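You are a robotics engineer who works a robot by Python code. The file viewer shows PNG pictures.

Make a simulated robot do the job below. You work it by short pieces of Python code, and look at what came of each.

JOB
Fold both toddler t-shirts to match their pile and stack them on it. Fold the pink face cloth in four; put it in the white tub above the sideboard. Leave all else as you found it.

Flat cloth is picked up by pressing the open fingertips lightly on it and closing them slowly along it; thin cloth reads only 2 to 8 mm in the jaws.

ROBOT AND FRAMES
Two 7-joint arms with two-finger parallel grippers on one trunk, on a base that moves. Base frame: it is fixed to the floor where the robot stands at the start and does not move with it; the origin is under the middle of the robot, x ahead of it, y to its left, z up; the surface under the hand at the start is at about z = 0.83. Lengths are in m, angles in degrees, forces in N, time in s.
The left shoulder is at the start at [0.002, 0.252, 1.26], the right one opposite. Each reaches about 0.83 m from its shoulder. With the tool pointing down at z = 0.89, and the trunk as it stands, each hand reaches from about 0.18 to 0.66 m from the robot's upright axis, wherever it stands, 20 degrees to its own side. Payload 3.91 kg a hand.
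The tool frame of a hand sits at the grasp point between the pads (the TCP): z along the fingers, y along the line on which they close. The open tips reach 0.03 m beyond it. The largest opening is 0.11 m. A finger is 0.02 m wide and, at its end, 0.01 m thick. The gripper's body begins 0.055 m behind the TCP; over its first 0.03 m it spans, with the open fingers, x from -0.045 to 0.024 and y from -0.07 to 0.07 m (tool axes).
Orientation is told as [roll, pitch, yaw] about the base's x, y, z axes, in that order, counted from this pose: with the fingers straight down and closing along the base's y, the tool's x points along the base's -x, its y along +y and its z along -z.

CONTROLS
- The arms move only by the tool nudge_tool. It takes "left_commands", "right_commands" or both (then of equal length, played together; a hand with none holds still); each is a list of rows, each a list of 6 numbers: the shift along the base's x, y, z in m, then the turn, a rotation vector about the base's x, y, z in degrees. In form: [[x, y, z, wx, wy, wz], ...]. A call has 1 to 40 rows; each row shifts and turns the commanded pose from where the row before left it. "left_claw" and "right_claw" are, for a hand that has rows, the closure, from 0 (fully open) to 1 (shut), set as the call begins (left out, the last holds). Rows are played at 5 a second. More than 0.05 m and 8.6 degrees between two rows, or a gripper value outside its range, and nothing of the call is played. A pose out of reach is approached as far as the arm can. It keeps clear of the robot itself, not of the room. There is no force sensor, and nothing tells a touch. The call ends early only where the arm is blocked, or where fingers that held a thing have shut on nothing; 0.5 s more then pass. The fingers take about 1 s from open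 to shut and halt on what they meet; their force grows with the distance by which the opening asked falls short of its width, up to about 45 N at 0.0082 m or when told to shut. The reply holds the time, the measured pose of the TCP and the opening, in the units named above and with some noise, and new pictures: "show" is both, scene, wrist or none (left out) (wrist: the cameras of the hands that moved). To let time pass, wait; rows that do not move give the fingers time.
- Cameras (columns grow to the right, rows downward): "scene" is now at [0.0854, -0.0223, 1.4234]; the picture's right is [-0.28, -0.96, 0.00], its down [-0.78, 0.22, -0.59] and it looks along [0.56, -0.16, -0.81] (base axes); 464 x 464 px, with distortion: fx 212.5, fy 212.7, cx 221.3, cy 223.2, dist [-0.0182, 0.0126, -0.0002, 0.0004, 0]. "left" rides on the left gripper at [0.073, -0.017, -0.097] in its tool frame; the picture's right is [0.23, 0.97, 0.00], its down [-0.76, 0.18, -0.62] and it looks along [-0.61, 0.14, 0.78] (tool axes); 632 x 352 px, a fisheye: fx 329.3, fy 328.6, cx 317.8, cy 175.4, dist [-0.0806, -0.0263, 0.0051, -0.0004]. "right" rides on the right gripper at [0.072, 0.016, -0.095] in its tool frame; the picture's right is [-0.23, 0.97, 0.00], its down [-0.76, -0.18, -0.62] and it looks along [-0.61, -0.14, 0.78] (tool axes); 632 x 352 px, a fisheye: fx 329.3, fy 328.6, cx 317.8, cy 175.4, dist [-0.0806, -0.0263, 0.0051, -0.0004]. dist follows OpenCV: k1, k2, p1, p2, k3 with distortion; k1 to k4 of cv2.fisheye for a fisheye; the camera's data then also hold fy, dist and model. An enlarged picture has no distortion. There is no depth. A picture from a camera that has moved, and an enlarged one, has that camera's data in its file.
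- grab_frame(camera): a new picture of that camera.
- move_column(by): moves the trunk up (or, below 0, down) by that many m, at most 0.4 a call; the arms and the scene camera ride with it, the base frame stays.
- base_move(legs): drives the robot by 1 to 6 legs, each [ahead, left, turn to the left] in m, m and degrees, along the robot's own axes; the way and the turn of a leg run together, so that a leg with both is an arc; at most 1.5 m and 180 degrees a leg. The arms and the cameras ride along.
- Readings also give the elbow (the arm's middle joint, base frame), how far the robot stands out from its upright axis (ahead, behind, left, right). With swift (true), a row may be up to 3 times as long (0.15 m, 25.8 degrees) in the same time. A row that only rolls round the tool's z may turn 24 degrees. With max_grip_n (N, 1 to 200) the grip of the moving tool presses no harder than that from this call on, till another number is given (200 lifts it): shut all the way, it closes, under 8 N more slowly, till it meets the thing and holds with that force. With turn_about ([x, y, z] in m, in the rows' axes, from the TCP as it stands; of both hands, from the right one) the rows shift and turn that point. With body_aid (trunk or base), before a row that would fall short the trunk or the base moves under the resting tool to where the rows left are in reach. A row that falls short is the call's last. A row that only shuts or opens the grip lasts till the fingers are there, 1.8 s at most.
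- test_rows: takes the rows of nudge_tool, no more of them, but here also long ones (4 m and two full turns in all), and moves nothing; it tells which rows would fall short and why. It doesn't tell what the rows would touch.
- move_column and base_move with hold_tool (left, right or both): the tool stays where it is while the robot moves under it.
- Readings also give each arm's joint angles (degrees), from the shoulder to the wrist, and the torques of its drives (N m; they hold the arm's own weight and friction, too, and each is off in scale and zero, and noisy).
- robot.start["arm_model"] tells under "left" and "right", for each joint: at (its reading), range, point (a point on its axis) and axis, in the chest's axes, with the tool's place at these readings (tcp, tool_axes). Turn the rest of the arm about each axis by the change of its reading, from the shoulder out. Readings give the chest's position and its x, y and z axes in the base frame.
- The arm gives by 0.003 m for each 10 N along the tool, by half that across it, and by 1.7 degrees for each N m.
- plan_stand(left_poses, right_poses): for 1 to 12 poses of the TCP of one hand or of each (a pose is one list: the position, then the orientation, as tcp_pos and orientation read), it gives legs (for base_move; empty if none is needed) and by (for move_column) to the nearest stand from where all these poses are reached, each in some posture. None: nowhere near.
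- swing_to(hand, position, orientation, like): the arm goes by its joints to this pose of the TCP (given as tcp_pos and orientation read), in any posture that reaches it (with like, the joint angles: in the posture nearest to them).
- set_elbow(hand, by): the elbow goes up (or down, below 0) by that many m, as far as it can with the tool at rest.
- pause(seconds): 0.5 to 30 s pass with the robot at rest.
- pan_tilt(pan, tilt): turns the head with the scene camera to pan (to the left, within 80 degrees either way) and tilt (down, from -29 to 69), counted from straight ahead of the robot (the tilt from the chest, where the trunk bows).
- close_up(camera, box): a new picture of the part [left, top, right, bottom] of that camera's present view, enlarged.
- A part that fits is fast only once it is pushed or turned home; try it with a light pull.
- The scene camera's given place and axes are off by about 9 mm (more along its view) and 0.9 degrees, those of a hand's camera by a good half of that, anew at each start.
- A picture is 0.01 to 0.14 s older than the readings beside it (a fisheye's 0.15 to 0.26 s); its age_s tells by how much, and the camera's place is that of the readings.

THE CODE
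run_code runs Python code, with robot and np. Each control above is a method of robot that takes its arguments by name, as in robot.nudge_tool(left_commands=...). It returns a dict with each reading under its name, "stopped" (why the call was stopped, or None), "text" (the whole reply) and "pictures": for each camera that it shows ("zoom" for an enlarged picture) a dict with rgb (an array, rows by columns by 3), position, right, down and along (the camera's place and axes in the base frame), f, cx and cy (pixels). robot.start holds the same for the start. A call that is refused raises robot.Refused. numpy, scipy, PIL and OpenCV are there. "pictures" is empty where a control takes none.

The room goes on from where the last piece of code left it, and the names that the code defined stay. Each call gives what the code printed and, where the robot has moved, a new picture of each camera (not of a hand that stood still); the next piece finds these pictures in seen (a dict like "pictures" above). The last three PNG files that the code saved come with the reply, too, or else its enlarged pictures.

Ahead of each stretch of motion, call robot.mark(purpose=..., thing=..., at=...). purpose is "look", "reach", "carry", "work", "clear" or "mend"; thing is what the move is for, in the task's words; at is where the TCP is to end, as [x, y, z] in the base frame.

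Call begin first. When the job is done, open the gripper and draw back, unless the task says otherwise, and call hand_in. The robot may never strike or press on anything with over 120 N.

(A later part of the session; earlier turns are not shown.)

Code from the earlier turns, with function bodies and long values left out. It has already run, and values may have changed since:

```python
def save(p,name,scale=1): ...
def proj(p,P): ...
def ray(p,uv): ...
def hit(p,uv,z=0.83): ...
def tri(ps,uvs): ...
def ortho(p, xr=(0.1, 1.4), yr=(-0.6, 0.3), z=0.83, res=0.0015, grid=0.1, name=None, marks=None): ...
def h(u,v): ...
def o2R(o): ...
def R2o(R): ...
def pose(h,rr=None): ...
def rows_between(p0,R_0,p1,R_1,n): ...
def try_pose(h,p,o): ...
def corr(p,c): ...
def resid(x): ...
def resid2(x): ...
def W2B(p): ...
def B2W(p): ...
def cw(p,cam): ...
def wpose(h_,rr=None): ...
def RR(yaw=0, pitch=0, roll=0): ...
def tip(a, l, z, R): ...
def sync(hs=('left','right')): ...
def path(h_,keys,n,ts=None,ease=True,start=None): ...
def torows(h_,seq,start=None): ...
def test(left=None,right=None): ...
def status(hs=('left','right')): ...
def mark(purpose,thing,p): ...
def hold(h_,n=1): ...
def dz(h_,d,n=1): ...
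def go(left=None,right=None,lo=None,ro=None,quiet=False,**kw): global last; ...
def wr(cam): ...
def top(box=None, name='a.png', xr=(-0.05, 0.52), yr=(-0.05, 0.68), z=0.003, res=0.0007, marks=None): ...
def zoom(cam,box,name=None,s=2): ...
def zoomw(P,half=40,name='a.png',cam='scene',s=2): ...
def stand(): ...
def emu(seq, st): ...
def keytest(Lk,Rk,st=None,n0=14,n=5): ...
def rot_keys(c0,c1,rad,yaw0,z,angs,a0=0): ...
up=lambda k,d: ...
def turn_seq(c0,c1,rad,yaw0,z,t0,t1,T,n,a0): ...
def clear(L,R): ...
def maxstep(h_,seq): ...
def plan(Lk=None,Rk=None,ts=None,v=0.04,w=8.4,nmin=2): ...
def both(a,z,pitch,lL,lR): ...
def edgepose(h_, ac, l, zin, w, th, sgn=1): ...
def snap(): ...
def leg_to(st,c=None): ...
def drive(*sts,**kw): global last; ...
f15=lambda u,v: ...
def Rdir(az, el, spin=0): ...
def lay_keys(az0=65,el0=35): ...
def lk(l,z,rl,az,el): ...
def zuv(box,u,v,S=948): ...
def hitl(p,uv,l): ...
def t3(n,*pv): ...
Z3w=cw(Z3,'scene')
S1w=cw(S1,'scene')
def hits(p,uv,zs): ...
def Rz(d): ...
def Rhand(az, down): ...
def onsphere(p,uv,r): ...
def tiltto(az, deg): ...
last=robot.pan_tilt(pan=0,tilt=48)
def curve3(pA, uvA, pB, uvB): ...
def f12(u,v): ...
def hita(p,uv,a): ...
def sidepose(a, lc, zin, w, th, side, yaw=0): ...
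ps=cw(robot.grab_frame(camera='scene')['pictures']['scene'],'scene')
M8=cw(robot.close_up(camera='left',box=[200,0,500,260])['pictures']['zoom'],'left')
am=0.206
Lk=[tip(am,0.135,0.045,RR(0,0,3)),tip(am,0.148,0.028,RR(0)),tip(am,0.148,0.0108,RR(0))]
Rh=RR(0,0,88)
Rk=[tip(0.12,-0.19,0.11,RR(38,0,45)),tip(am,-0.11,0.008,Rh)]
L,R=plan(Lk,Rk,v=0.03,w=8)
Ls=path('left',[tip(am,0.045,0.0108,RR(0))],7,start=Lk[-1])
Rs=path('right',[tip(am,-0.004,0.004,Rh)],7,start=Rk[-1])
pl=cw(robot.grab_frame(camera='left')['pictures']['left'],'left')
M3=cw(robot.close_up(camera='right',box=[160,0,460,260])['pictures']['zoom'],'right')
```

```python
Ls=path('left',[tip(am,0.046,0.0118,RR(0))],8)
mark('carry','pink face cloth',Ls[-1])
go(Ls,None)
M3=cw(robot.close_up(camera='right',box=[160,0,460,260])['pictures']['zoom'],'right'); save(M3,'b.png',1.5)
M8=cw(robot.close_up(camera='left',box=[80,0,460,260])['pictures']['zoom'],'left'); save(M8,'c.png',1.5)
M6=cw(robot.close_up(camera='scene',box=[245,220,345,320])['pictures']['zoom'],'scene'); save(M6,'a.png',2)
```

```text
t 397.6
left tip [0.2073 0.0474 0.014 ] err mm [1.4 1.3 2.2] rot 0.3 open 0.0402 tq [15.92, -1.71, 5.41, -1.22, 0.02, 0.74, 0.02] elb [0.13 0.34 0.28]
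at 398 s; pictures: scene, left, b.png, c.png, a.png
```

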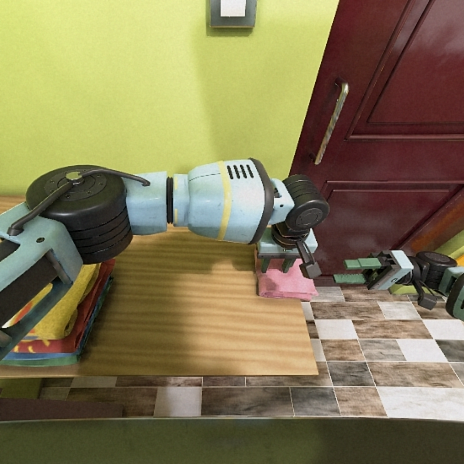

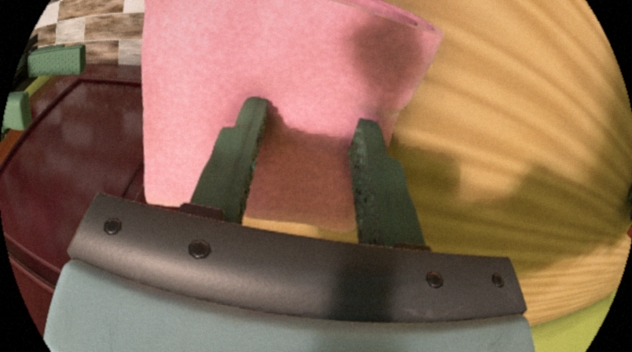

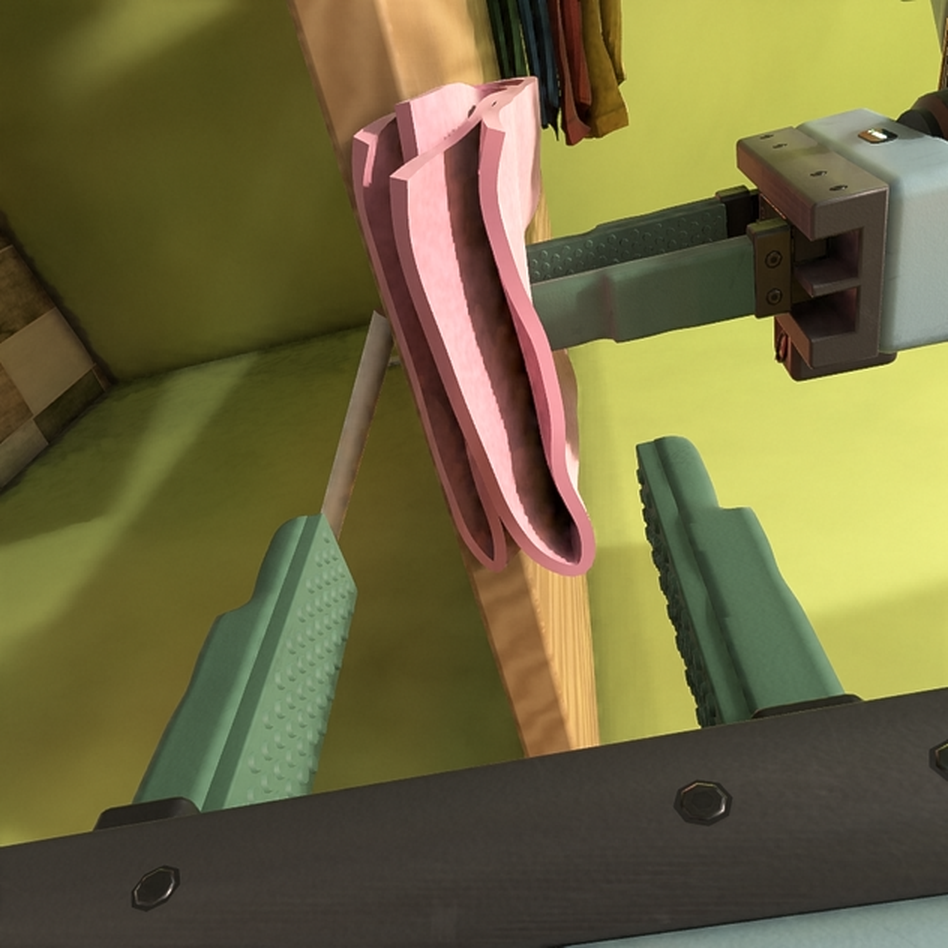

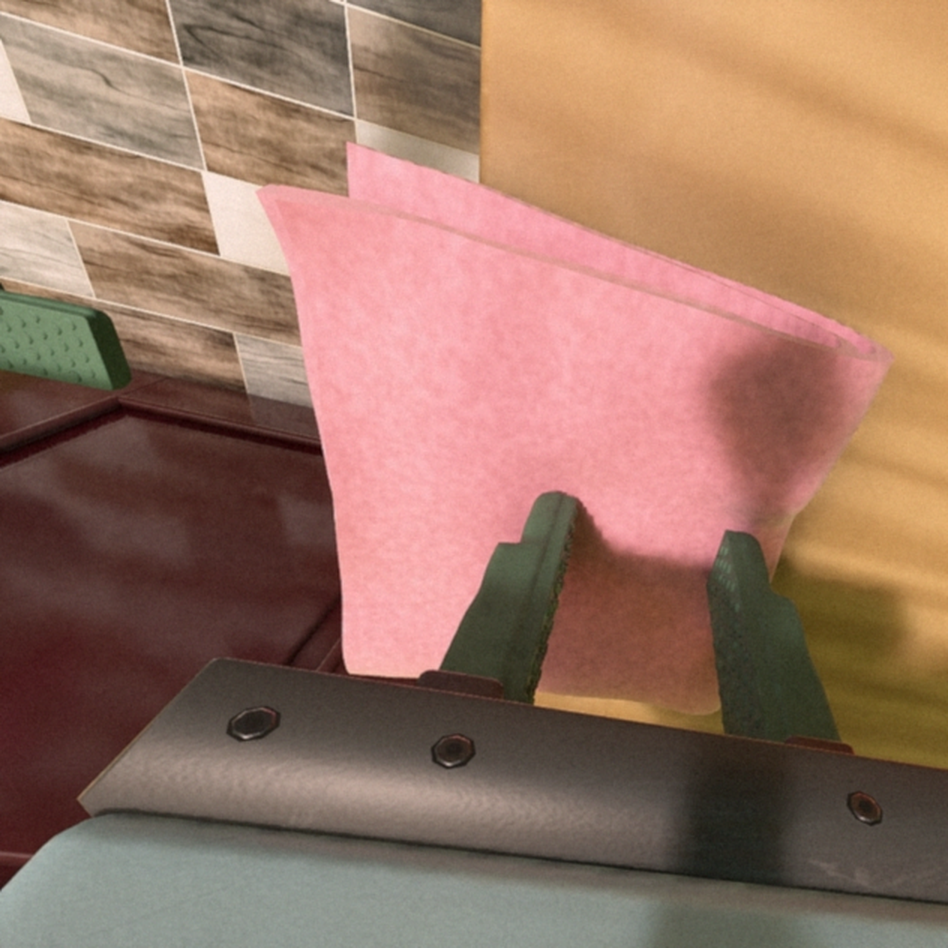

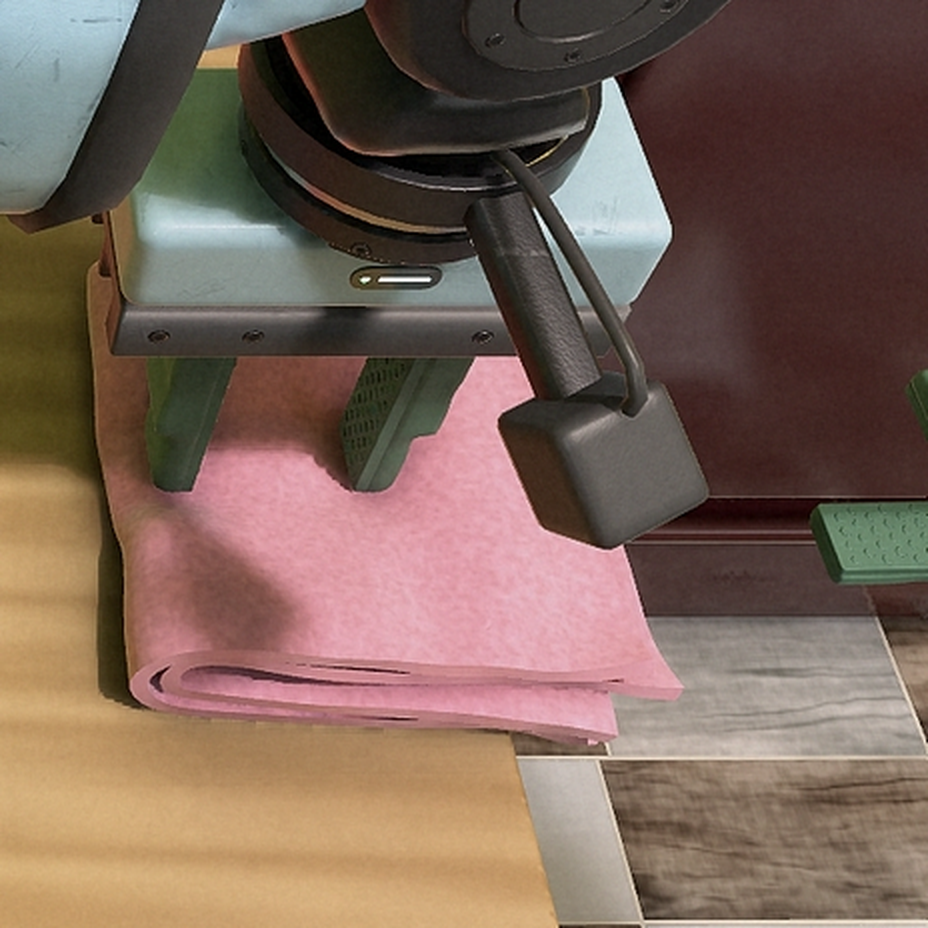

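```python
print('L1 bottom',tri([M6,M3],[h(592,744),f15(356,136)]))
print('L2',tri([M6,M3,M8],[h(615,741),f15(403,103),f15(347,142)]))
print('L3',tri([M6,M3],[h(682,699),f15(397,180)]))
print('L4 top',tri([M6,M3,M8],[h(656,668),f15(490,122),f15(260,190)]))
print('table',hit(M6,h(515,738),0),hit(M8,f15(482,100),0))
print('fold',hit(M6,h(130,690),0.01),hit(M8,f15(893,360),0.012))
pw,Rw=wpose('right'); print(pw+0.03*Rw[:,2])
print('lower finger tip',tri([M6,M3,M8],[h(836,583),f15(322,516),f15(97,310)]))
```

```text
L1 bottom (array([ 0.1438, -0.0256, -0.0138]), [0.001, 0.001])
L2 (array([ 0.1393, -0.0274, -0.0005]), [0.0018, 0.0016, 0.0016])
L3 (array([ 0.1515, -0.047 , -0.0032]), [0.0015, 0.0015])
L4 top (array([ 0.1483, -0.0342,  0.0192]), [0.002, 0.0002, 0.0021])
table [[ 0.1387 -0.0012  0.    ]] [[ 0.1262 -0.0025  0.    ]]
fold [[0.1465 0.0935 0.01  ]] [[0.1486 0.0934 0.012 ]]
[ 0.2057 -0.1095  0.0087]
lower finger tip (array([ 0.1932, -0.1105, -0.0244]), [0.0023, 0.0038, 0.0018])
at 398 s; pictures: none, as the robot has not moved
```

```python
Rk=[tip(0.207,-0.0065,0.0045,Rh)]
_,R=plan(None,Rk,v=0.022); test(None,R)
mark('reach','pink face cloth',Rk[-1])
go(None,R,quiet=True)
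M3=cw(robot.close_up(camera='right',box=[160,0,460,260])['pictures']['zoom'],'right'); save(M3,'a.png',1.3)
go(None,hold('right',4),ro=0.0)
M3=cw(robot.close_up(camera='right',box=[160,0,460,260])['pictures']['zoom'],'right'); save(M3,'b.png',1.3)
```

```text
max step [(np.float64(0.021), np.float64(0.0))] every row is in reach
t 401.0
right tip [ 0.2071 -0.0055  0.0053] err mm [-0.1  1.   0.8] rot 0.4 open 0.009 tq [12.69, 7.96, 7.02, 5.16, 0.67, -0.59, -0.18] elb [-0.08 -0.3   0.11]
at 401 s; pictures: scene, right, a.png, b.png
```

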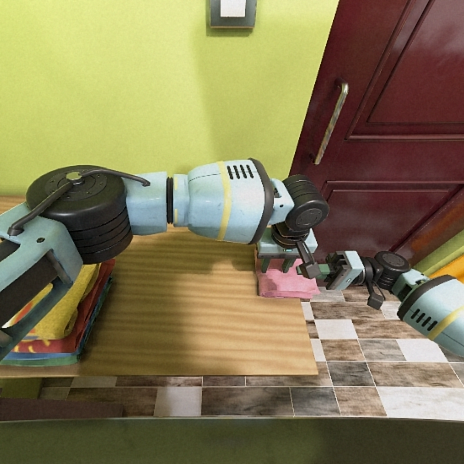

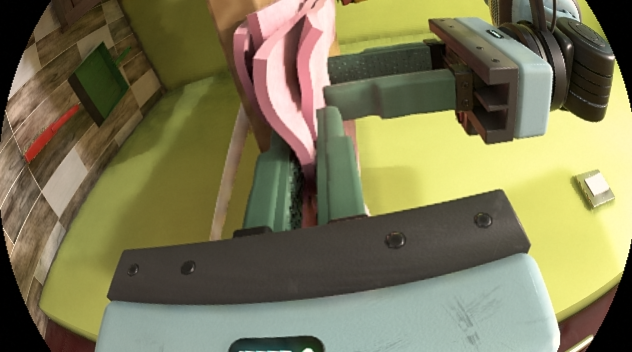

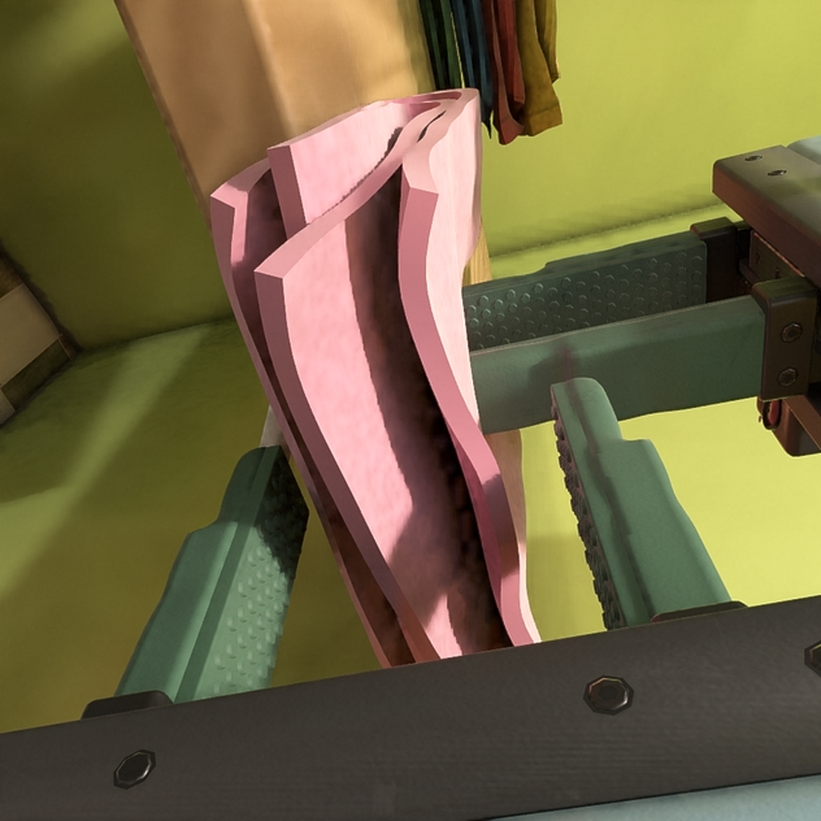

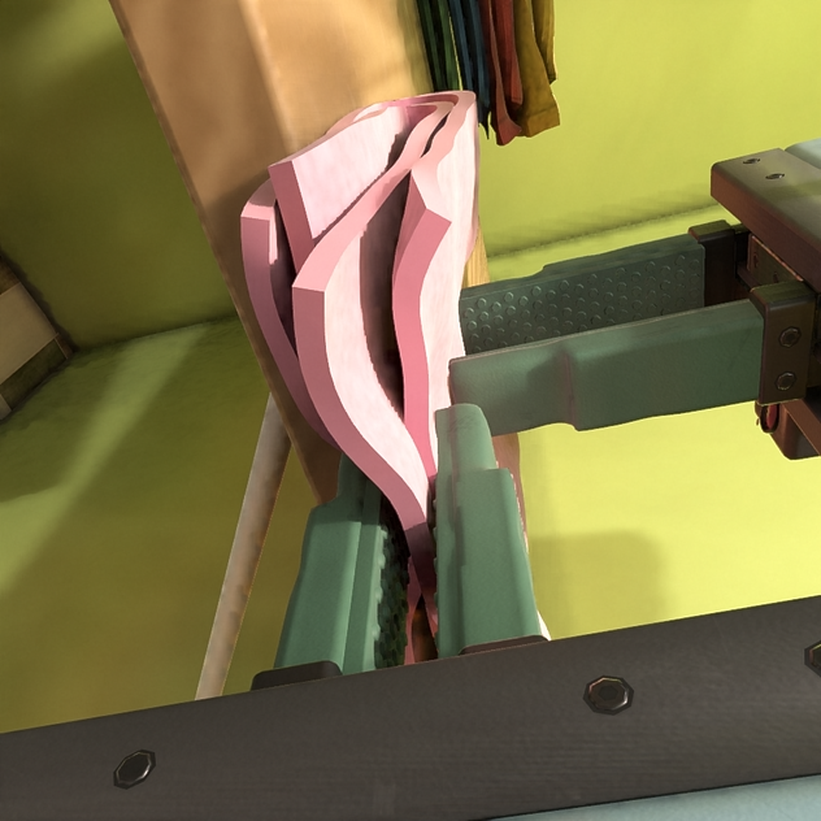

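```python
Lk=[tip(am,0.052,0.055,RR(0)),tip(0.17,0.20,0.14,RR(-15)),tip(0.10,0.36,0.20,RR(-35)),tip(0.07,0.42,0.21,RR(-45))]
L,_=plan(Lk,None,v=0.035)
Rk=[tip(0.207,-0.004,0.035,RR(0,0,78)),tip(0.195,0.01,0.13,RR(0,0,48)),tip(0.16,0.02,0.27,RR(0,0,18)),tip(0.14,0.02,0.36,RR(0,0,4))]
_,R=plan(None,Rk,v=0.03,w=7)
R=hold('right',4)+R; L=L+[L[-1]]*(len(R)-len(L))
print(len(L),len(R)); test(L,R); clear(L,R)
for uv in [(130,490),(5,560),(45,520)]: print('white table',hit(S1w,h(*uv),-0.03))
print('jug',hit(S1w,h(100,530),0.0),'bottle',hit(S1w,h(167,498),0.0),'sideboard corner',hit(S1w,h(52,543),0.0))
```

```text
22 22
max step [(np.float64(0.034), np.float64(3.3)), (np.float64(0.028), np.float64(6.6))] every row is in reach
min hand distance 0.199, nearest to wall a=0.252
white table [[-1.5033  0.6081 -0.03  ]]
white table [[-1.3896  0.214  -0.03  ]]
white table [[-1.5358  0.373  -0.03  ]]
jug [[-1.258   0.3726  0.    ]] bottle [[-1.2649  0.5787  0.    ]] sideboard corner [[-1.3067  0.2831  0.    ]]
at 401 s; pictures: scene
```

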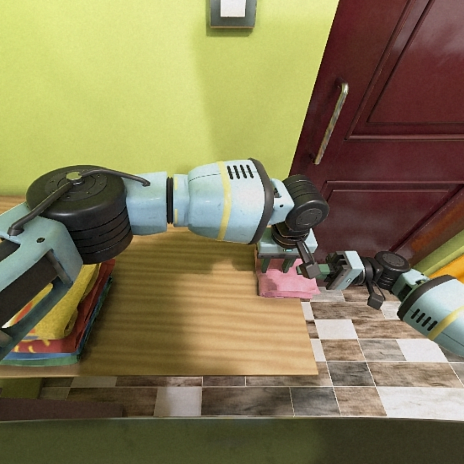

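```python
mark('carry','pink face cloth',tip(-0.52,0.81,0.31,RR(101,0,20)))
go(L,R)
print([l for l in last['text'].split('\n') if 'stands' in l or 'trunk' in l or 'chest' in l])
M3=cw(robot.close_up(camera='right',box=[160,0,460,260])['pictures']['zoom'],'right'); save(M3,'b.png',1.3)
```

```text
t 405.8
left tip [0.071  0.4206 0.2104] err mm [1.2 0.6 0.4] rot 0.5 open 0.0405 tq [11.7, -1.03, 5.81, -4.09, 0.02, 0.08, 0.04] elb [-0.    0.71  0.36]
right tip [0.1402 0.0209 0.3607] err mm [-0.   0.9  0.7] rot 0.5 open 0.0087 tq [13.91, -2.3, 7.47, -1.9, -0.05, -0.59, -0.13] elb [ 0.06 -0.26  0.45]
['trunk travel left (down, up): [-0.414, 0.1]', 'stands out: [0.43, 0.28, 0.6, 0.52]', 'chest position: [0.4713, 0.3289, 1.1594]', 'chest axes: [[0.1213, -0.895, -0.4292], [0.9909, 0.1343, -0.0001], [0.0577, -0.4253, 0.9032]]']
at 406 s; pictures: scene, right, left, b.png
```

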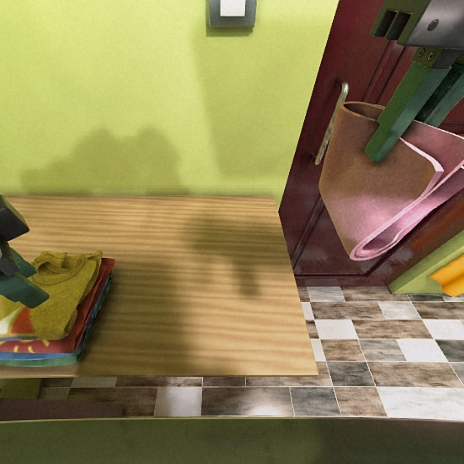

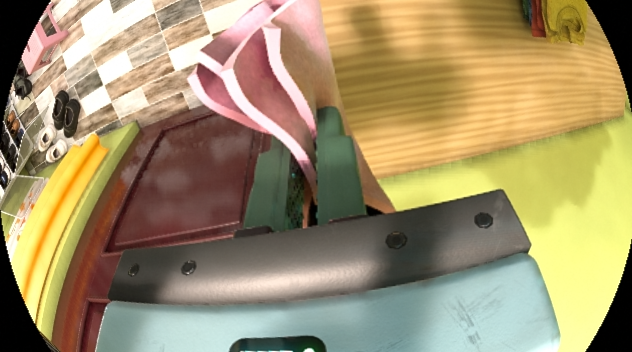

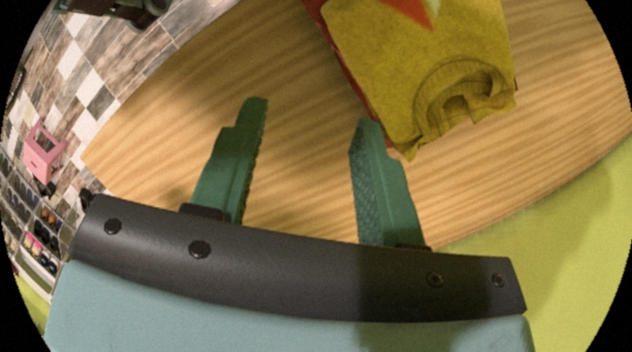

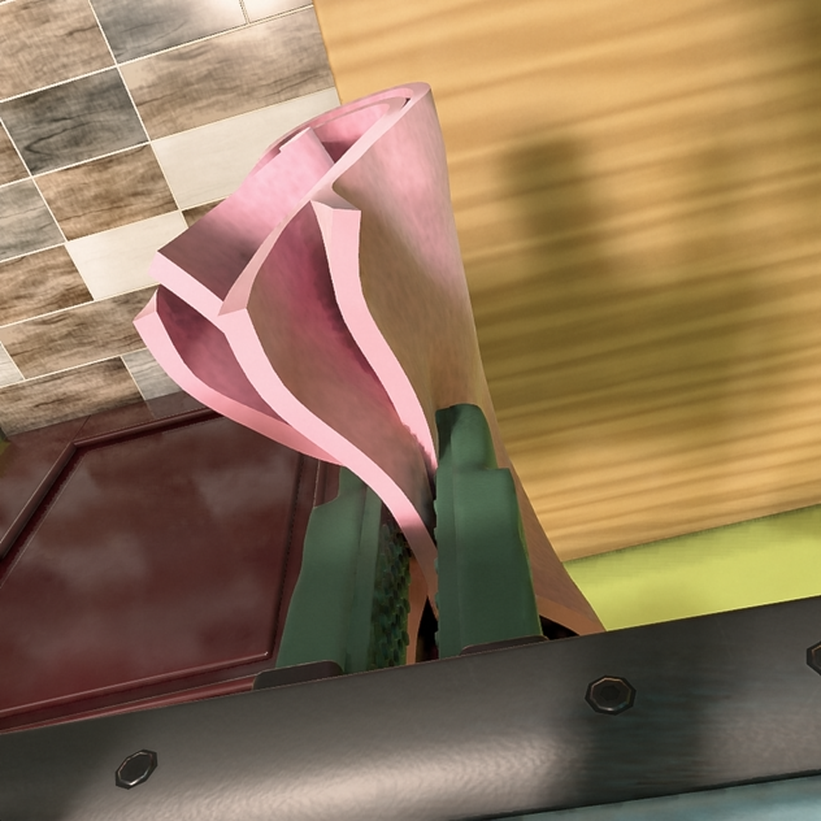

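```python
HD=100.5
fw=np.array([np.cos(np.radians(HD)),np.sin(np.radians(HD)),0]); rt=np.array([fw[1],-fw[0],0])
TC=np.array([-0.546,0.810,0.0])
def tubpose(s,z,lean,f=0.0,fl=0):
    p=TC+s*rt+f*fw; return tip(p[0],p[1],z,Rz(HD)@RR(0,-fl,lean))
Rk=[tubpose(-0.07,0.47,0,-0.1),tubpose(-0.065,0.40,0),tubpose(-0.02,0.36,15),tubpose(0.025,0.305,28)]
for d,s in [(0.64,0.15),(0.62,0.2),(0.62,0.1),(0.60,0.15)]:
    b=TC-d*fw-s*rt
    print(d,s,'gap to sideboard front',round(float((np.array([-0.5,0.537,0])-b)@fw),3))
    try: keytest(None,Rk,(b[0],b[1],HD))
    except Exception as e: print(e)
```

```text
0.64 0.15 gap to sideboard front 0.363
[ -0.58   0.15 100.5 ] right hand would fall short: row 16, 17, 18, 19 (row 16: joint 3, 6 at its end (1 is at the shoulder); short by 0.008 m and 0.0 degrees; another posture of the arm reaches the last pose; with body_aid the robot looks for a place from which the rows are in reach)
0.62 0.2 gap to sideboard front 0.343
[ -0.63   0.16 100.5 ] right hand would fall short: row 19 (row 19: joint 6 at its end (1 is at the shoulder); short by 0.007 m and 0.0 degrees; another posture of the arm reaches the last pose; with body_aid the robot looks for a place from which the rows are in reach)
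0.62 0.1 gap to sideboard front 0.343
[ -0.53   0.18 100.5 ] right hand would fall short: row 16, 17, 18, 19 (row 16: the arm would meet the robot's body; short by 0.018 m and 0.0 degrees; another posture of the arm reaches the last pose; with body_aid the robot looks for a place from which the rows are in reach)
0.6 0.15 gap to sideboard front 0.323
[ -0.58   0.19 100.5 ] every row is in reach
at 407 s; pictures: scene
```

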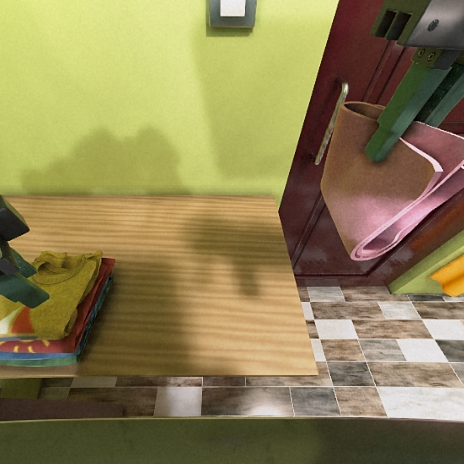

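```python
last=robot.move_column(by=0.095); sync(); status()
print([l for l in last['text'].split('\n') if 'stands' in l or 'trunk' in l or 'chest' in l])
for d,s in [(0.64,0.15),(0.64,0.22),(0.62,0.2),(0.62,0.27),(0.62,0.12),(0.60,0.2)]:
    b=TC-d*fw-s*rt
    print(d,s,'gap',round(float((np.array([-0.5,0.537,0])-b)@fw),3))
    try: keytest(None,Rk,(b[0],b[1],HD))
    except Exception as e: print(e)
```

```text
left tip [0.0721 0.4203 0.3028] err mm [0. 0. 0.] rot 0.0 open 0.0405 tq [13.17, 2.09, 6.53, -2.19, 0.02, 0.04, 0.0] elb [-0.02  0.69  0.41]
right tip [0.1424 0.021  0.4521] err mm [0. 0. 0.] rot 0.0 open 0.0087 tq [17.11, -2.3, 8.04, -0.6, -0.03, -0.63, -0.11] elb [ 0.04 -0.24  0.51]
['trunk travel left (down, up): [-0.509, 0.005]', 'stands out: [0.43, 0.28, 0.58, 0.5]', 'chest position: [0.4644, 0.3809, 1.2579]', 'chest axes: [[0.1328, -0.9796, -0.1506], [0.9909, 0.1343, 0.0001], [0.0202, -0.1493, 0.9886]]']
0.64 0.15 gap 0.363
[ -0.58   0.15 100.5 ] right hand would fall short: row 17, 18, 19 (row 17: the arm is stretched; short by 0.024 m and 0.0 degrees; another posture of the arm reaches the last pose; with body_aid the robot looks for a place from which the rows are in reach)
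0.64 0.22 gap 0.363
[ -0.65   0.14 100.5 ] right hand would fall short: row 18, 19 (row 18: the arm is stretched; short by 0.021 m and 0.0 degrees; the last pose is in reach with the trunk moved by -0.05 m; with body_aid the robot looks for a place from which the rows are in reach)
0.62 0.2 gap 0.343
[ -0.63   0.16 100.5 ] right hand would fall short: row 19 (row 19: the arm is stretched; short by 0.019 m and 0.0 degrees; another posture of the arm reaches the last pose; with body_aid the robot looks for a place from which the rows are in reach)
0.62 0.27 gap 0.343
[ -0.7    0.15 100.5 ] right hand would fall short: row 19 (row 19: the arm is stretched; short by 0.005 m and 0.0 degrees; another posture of the arm reaches the last pose; with body_aid the robot looks for a place from which the rows are in reach)
0.62 0.12 gap 0.343
[ -0.55   0.18 100.5 ] right hand would fall short: row 17, 18, 19 (row 17: the arm is stretched; short by 0.006 m and 0.0 degrees; another posture of the arm reaches the last pose; with body_aid the robot looks for a place from which the rows are in reach)
0.6 0.2 gap 0.323
[ -0.63   0.18 100.5 ] every row is in reach
at 409 s; pictures: scene, right, left
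```

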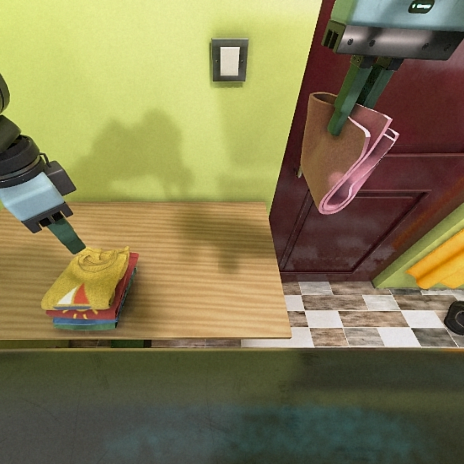

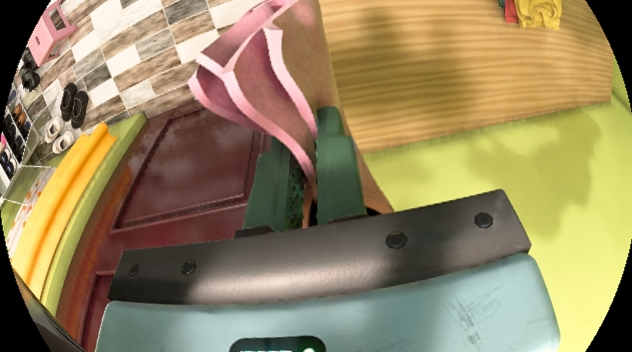

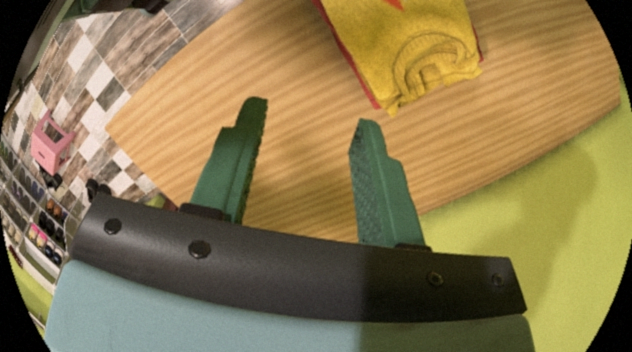

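```python
for d,s,dh in [(0.64,0.05,20),(0.64,0.12,20),(0.64,0.0,28),(0.64,0.08,28),(0.635,0.15,12),(0.64,0.05,35)]:
    b=TC-d*fw-s*rt
    print(d,s,dh,'gap',round(float((np.array([-0.5,0.537,0])-b)@fw),3))
    try: keytest(None,Rk+[tubpose(0.06,0.315,25,0.01),tubpose(0.06,0.42,15,0.0)],(b[0],b[1],HD+dh))
    except Exception as e: print(e)
```

```text
0.64 0.05 20 gap 0.363
[ -0.48   0.17 120.5 ] every row is in reach
0.64 0.12 20 gap 0.363
[ -0.55   0.16 120.5 ] every row is in reach
0.64 0.0 28 gap 0.363
[ -0.43   0.18 128.5 ] every row is in reach
0.64 0.08 28 gap 0.363
[ -0.51   0.17 128.5 ] every row is in reach
0.635 0.15 12 gap 0.358
[ -0.58   0.16 112.5 ] every row is in reach
0.64 0.05 35 gap 0.363
[ -0.48   0.17 135.5 ] every row is in reach
at 409 s; pictures: scene
```

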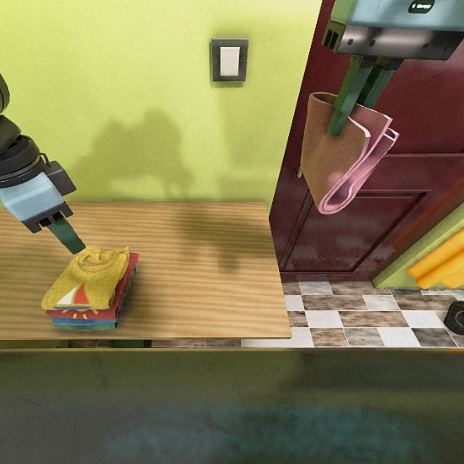

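```python
drive((-0.38,0.04,55),(-0.51,0.16,120))
status()
last=robot.pan_tilt(pan=-22,tilt=22); sync()
U1=cw(last['pictures']['scene'],'scene'); save(U1,'a.png',2)
```

```text
t 414.6 stand [ -0.5167   0.1663 118.7   ] None ['stands out: [0.43, 0.28, 0.58, 0.5]']
left tip [-0.8726  0.3286  0.3053] err mm [0. 0. 0.] rot 0.0 open 0.0405 tq [14.38, 0.46, 5.81, -3.18, 0.08, 0.1, -0.09] elb [-1.07  0.12  0.41]
right tip [-0.5549  0.5817  0.4554] err mm [0. 0. 0.] rot 0.0 open 0.009 tq [16.93, -1.79, 8.05, -1.22, 0.07, -0.26, -0.44] elb [-0.28  0.62  0.52]
at 416 s; pictures: scene, right, left, a.png
```

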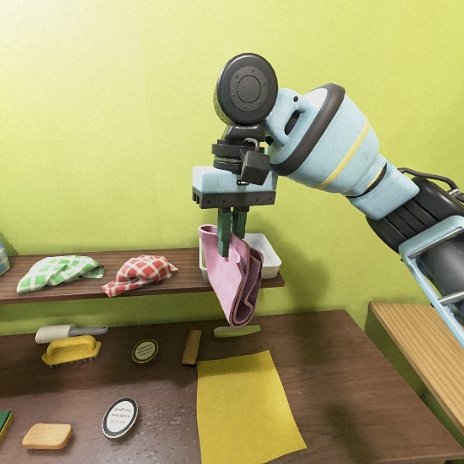

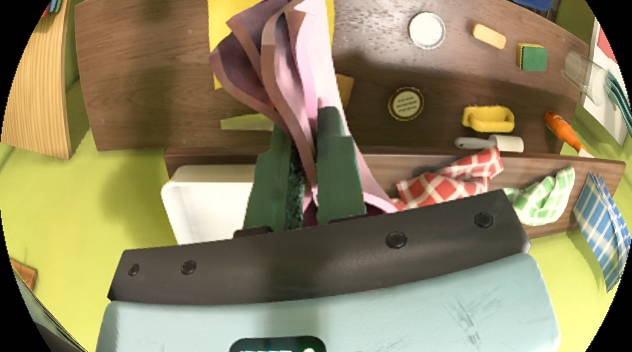

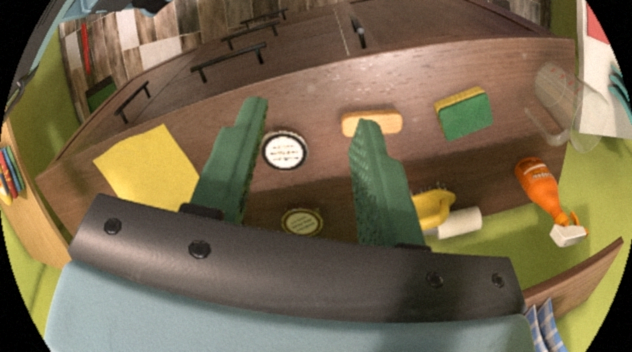

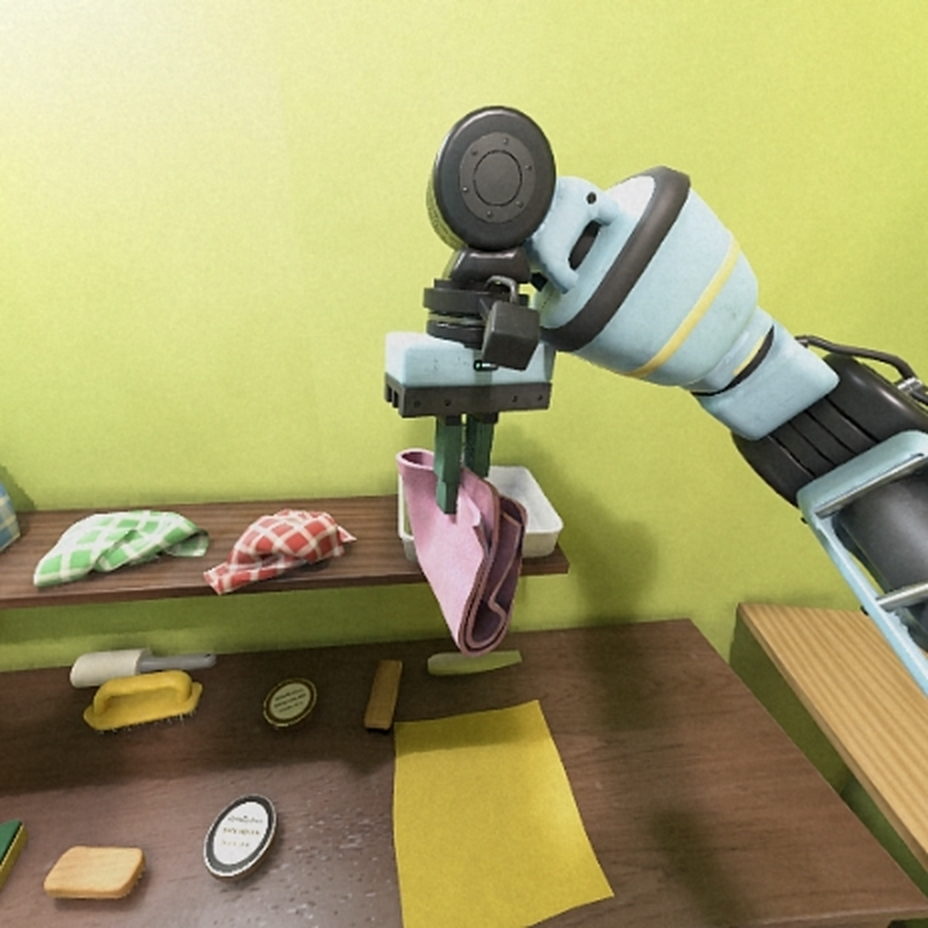

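```python
U2=cw(robot.close_up(camera='scene',box=[180,212,300,332])['pictures']['zoom'],'scene'); save(U2,'a.png',2)
U3=cw(robot.close_up(camera='right',box=[140,0,420,260])['pictures']['zoom'],'right'); save(U3,'b.png',1.5)
```

```text
at 416 s; pictures: a.png, b.png
```

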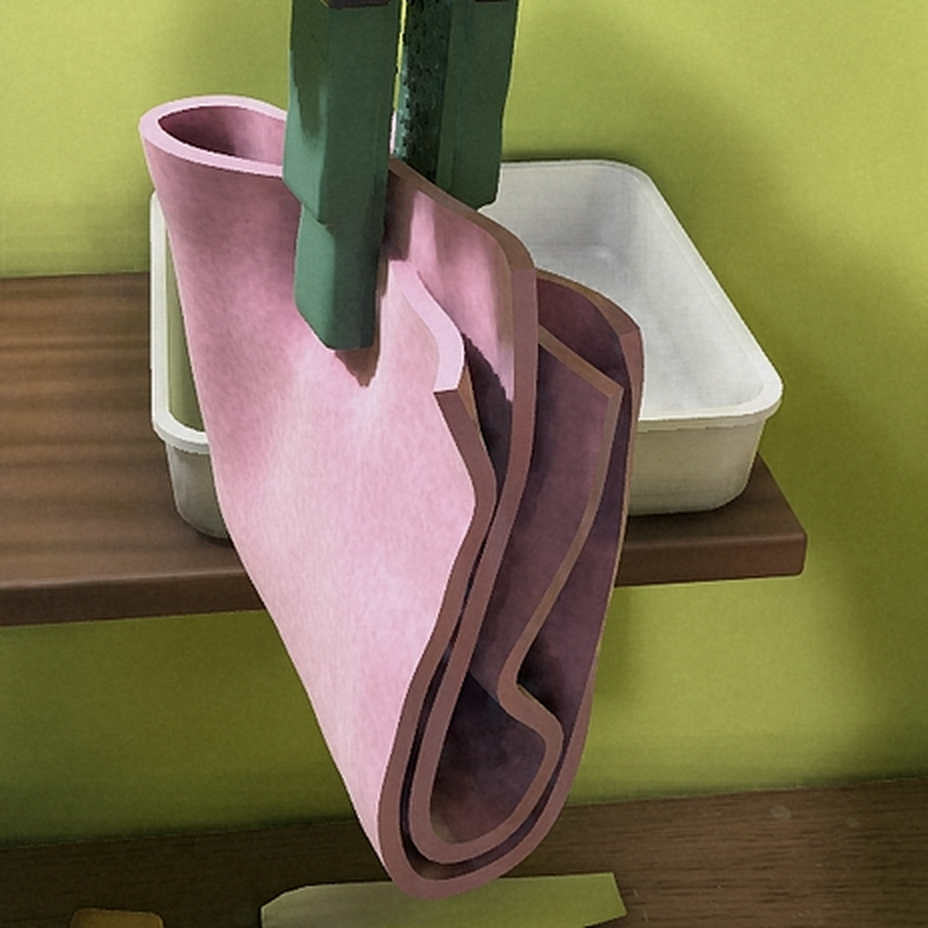

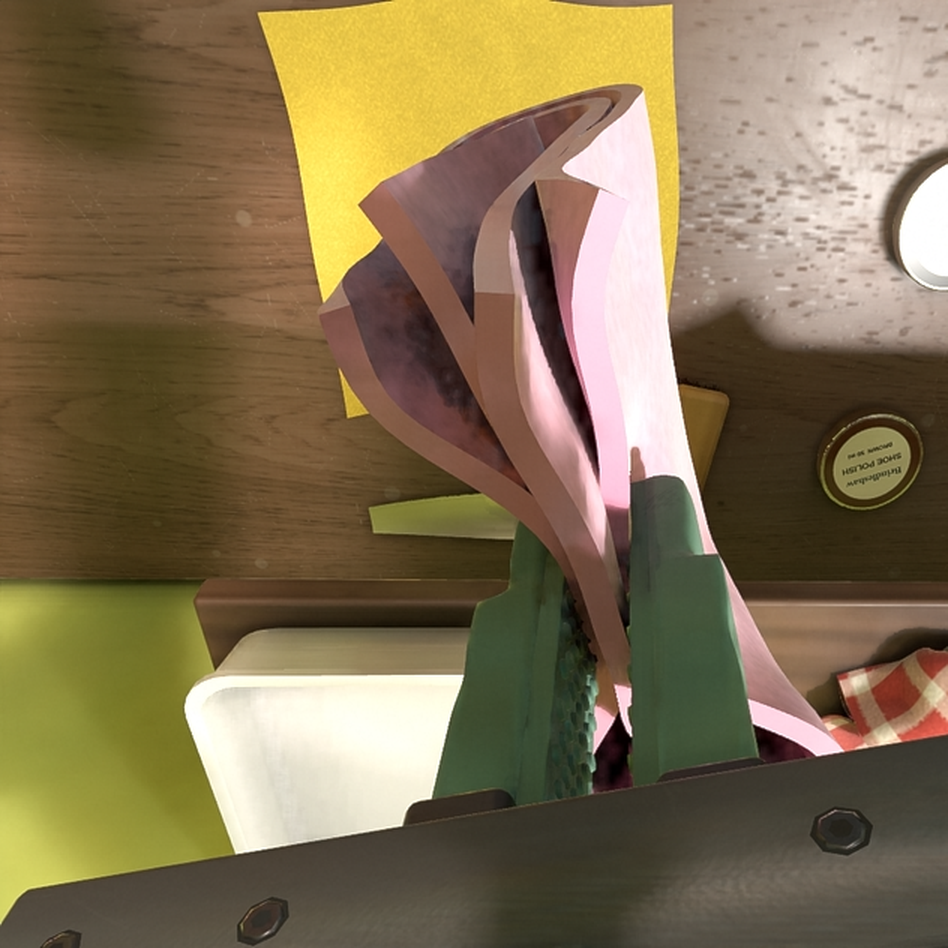

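```python
print('front right rim',tri([U2,U3],[h(775,402),f15(192,688)]),tri([U2,U3,Z3w],[h(775,402),f15(192,688),h(598,488)]))
print('front left rim',tri([U2,Z3w],[h(160,432),h(168,465)]))
print('back right rim',tri([U2,Z3w],[h(630,163),h(670,389)]))
print('shelf corner',tri([U2,U3],[h(805,535),f15(195,600)]),tri([U2,U3,Z3w],[h(805,535),f15(195,600),h(612,592)]))
def loc(p): 
    p=np.array(p).reshape(-1)-TC; return np.round([p@rt,p@fw,p[2]],4)
for z in (0.33,0.336):
    print(z)
    for n,uv in [('right mid',(720,278)),('right front',(778,378)),('right back',(655,182)),('front r',(740,414)),('front l',(195,444)),('left f',(151,405)),('left b',(151,215)),('back r',(590,160)),('back m',(505,162))]:
        print('  ',n,loc(hit(U2,h(*uv),z)))
    for n,uv in [('W right',(188,725)),('W right2',(232,845)),('W front',(240,675)),('W front2',(455,675))]:
        print('  ',n,loc(hit(U3,f15(*uv),z)))
```

```text
front right rim (array([-0.4382,  0.7453,  0.3374]), [0.0001, 0.0001]) (array([-0.435,  0.755,  0.33 ]), [0.0015, 0.002, 0.0015])
front left rim (array([-0.6315,  0.7167,  0.3302]), [0.0, 0.0])
back right rim (array([-0.473 ,  0.927 ,  0.3332]), [0.0007, 0.0007])
shelf corner (array([-0.4252,  0.738 ,  0.2923]), [0.0003, 0.0003]) (array([-0.4231,  0.7436,  0.2871]), [0.001, 0.0014, 0.0008])
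0.33
   right mid [0.1048 0.0093 0.33  ]
   right front [ 0.1043 -0.0585  0.33  ]
   right back [0.1016 0.091  0.33  ]
   front r [ 0.0852 -0.0783  0.33  ]
   front l [-0.09   -0.0832  0.33  ]
   left f [-0.1043 -0.0606  0.33  ]
   left b [-0.1079  0.0746  0.33  ]
   back r [0.0792 0.114  0.33  ]
   back m [0.0423 0.1144 0.33  ]
   W right [ 0.104  -0.0573  0.33  ]
   W right2 [0.1018 0.0172 0.33  ]
   W front [ 0.0786 -0.084   0.33  ]
   W front2 [-0.0038 -0.0857  0.33  ]
0.336
   right mid [ 0.1011 -0.0011  0.336 ]
   right front [ 0.1006 -0.0676  0.336 ]
   right back [0.0979 0.0789 0.336 ]
   front r [ 0.0819 -0.087   0.336 ]
   front l [-0.0898 -0.0918  0.336 ]
   left f [-0.1038 -0.0697  0.336 ]
   left b [-0.1074  0.0629  0.336 ]
   back r [0.076  0.1015 0.336 ]
   back m [0.0398 0.1019 0.336 ]
   W right [ 0.1007 -0.0628  0.336 ]
   W right2 [0.0986 0.01   0.336 ]
   W front [ 0.0759 -0.0889  0.336 ]
   W front2 [-0.0046 -0.0906  0.336 ]
at 416 s; pictures: none, as the robot has not moved
```

```python
F0=0.005
Rk=[tip(*(TC+(-0.05)*rt+(-0.13)*fw+np.array([0,0,0.478])),Rz(110)@RR(0,0,4)),tubpose(-0.046,0.472,5,-0.015),tubpose(-0.043,0.435,8,F0),tubpose(-0.04,0.405,12,F0)]
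_,R=plan(None,Rk,v=0.026); print(len(R))
Rk2=[tubpose(-0.005,0.374,22,F0),tubpose(0.022,0.34,29,F0),tubpose(0.033,0.312,32,F0)]
R2=path('right',Rk2,8,start=Rk[-1])
R3=path('right',[tubpose(0.05,0.325,28,F0),tubpose(0.06,0.37,20,F0),tubpose(0.05,0.44,10,-0.03)],8,start=Rk2[-1])
test(None,R+R2+R3)
```

```text
16
max step [(np.float64(0.025), np.float64(3.7))] every row is in reach
at 416 s; pictures: scene
```

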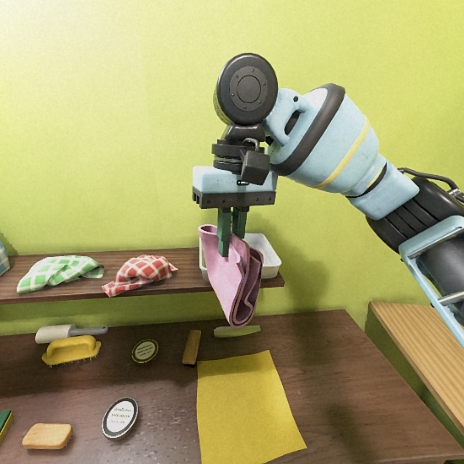

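```python
mark('carry','pink face cloth',Rk2[-1])
go(None,R)
U2=cw(robot.close_up(camera='scene',box=[185,185,295,295])['pictures']['zoom'],'scene'); save(U2,'a.png',2)
U3=cw(robot.close_up(camera='right',box=[100,0,480,260])['pictures']['zoom'],'right'); save(U3,'b.png',1.5)
```

```text
t 419.7
right tip [-0.5859  0.8069  0.4058] err mm [ 0.3 -0.8  0.9] rot 0.3 open 0.009 tq [21.06, -2.58, 7.06, -0.85, 0.33, -0.03, -0.17] elb [-0.33  0.61  0.53]
at 420 s; pictures: scene, right, a.png, b.png
```

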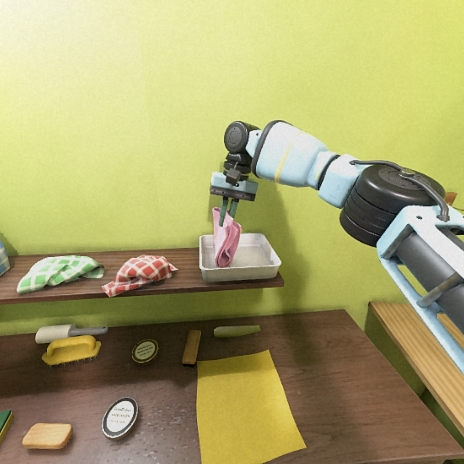

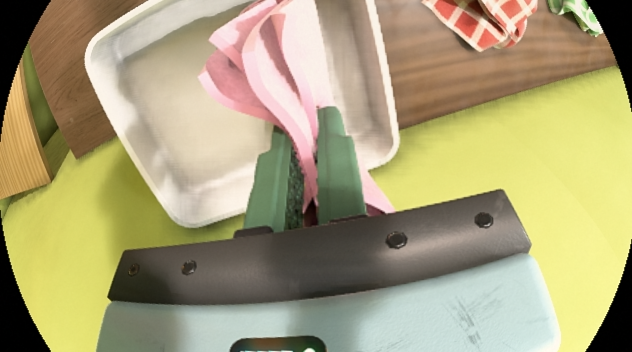

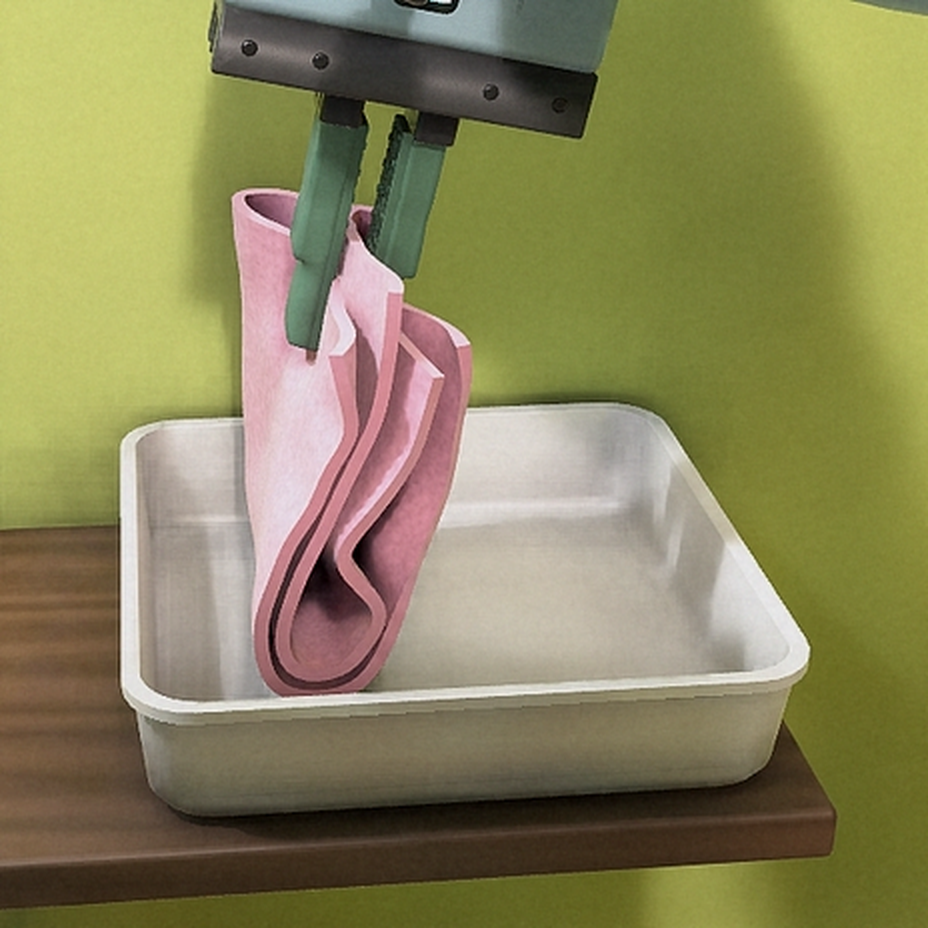

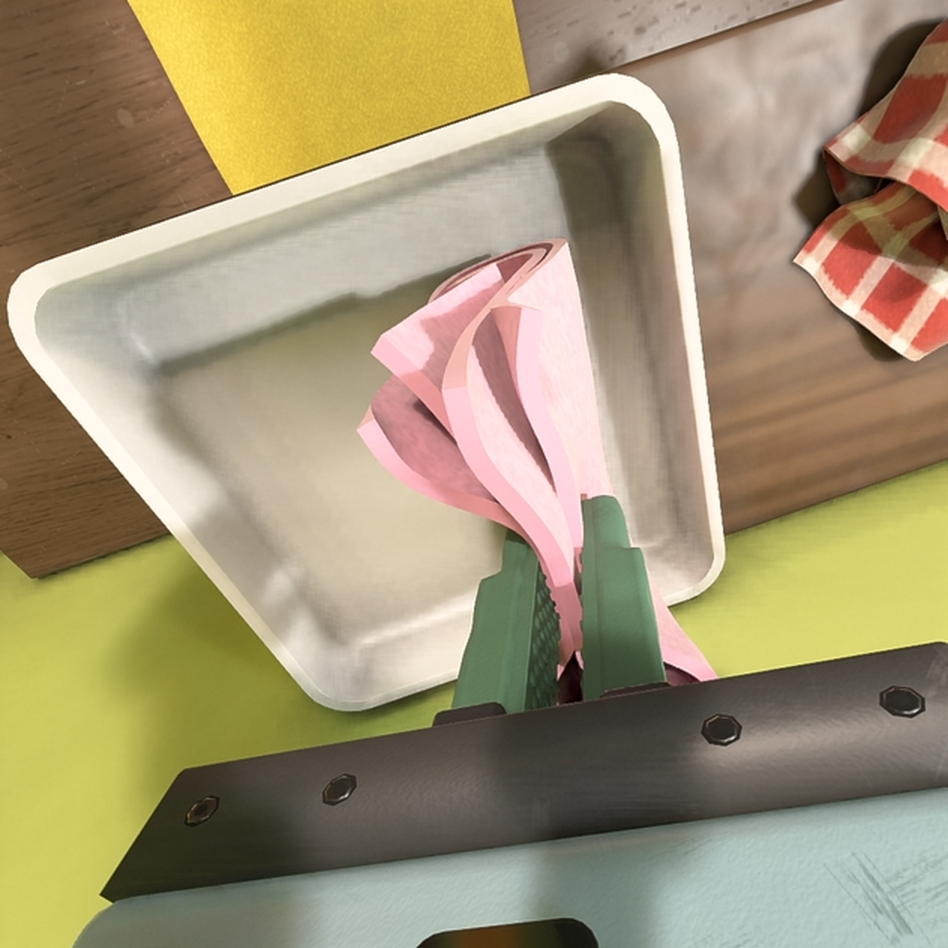

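```python
def tl(n,a,b):
    r=tri([U2,U3],[h(*a),f15(*b)]); print(n,loc(r[0]),r[1])
tl('rim front right',(803,668),(15,278))
tl('rim front left',(135,703),(650,87))
tl('rim back right',(638,407),(335,707))
tl('rim back left',(128,432),(715,585))
tl('floor back right',(620,505),(338,650))
tl('cloth fold near',(325,690),(490,258))
tl('L1 corner',(468,346),(360,428))
tl('L2 corner',(442,378),(373,353))
tl('L3 corner',(395,293),(455,388))
tl('L4 corner',(335,357),(535,308))
```

```text
rim front right [ 0.0897 -0.0872  0.3379] [0.0039, 0.0039]
rim front left [-0.0996 -0.0875  0.3369] [0.0002, 0.0002]
rim back right [0.0879 0.0938 0.3371] [0.0009, 0.0009]
rim back left [-0.1057  0.0973  0.3314] [0.0002, 0.0002]
floor back right [0.0851 0.0866 0.3004] [0.0025, 0.0025]
cloth fold near [-0.0433 -0.0582  0.3188] [0.0002, 0.0002]
L1 corner [-0.0026 -0.045   0.4254] [0.0014, 0.0014]
L2 corner [-0.0109 -0.0564  0.4209] [0.0007, 0.0007]
L3 corner [-0.0249 -0.0517  0.4454] [0.0013, 0.0013]
L4 corner [-0.0423 -0.0572  0.429 ] [0.0016, 0.0016]
at 420 s; pictures: none, as the robot has not moved
```

```python
F0=0.002
Rk2=[tubpose(-0.038,0.387,15,F0),tubpose(-0.008,0.366,23,F0),tubpose(0.019,0.338,29,F0)]
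_,R=plan(None,Rk2,v=0.016); test(None,R)
go(None,R)
U2=cw(robot.close_up(camera='scene',box=[190,200,290,300])['pictures']['zoom'],'scene'); save(U2,'a.png',2)
U3=cw(robot.close_up(camera='right',box=[140,0,520,260])['pictures']['zoom'],'right'); save(U3,'b.png',1.5)
```

```text
max step [(np.float64(0.015), np.float64(2.7))] every row is in reach
t 422.5
right tip [-0.5273  0.8155  0.3384] err mm [0.3 0.  0.5] rot 0.2 open 0.009 tq [18.95, -2.99, 9.2, 0.35, 0.43, 0.14, -0.26] elb [-0.22  0.61  0.48]
at 423 s; pictures: scene, right, a.png, b.png
```

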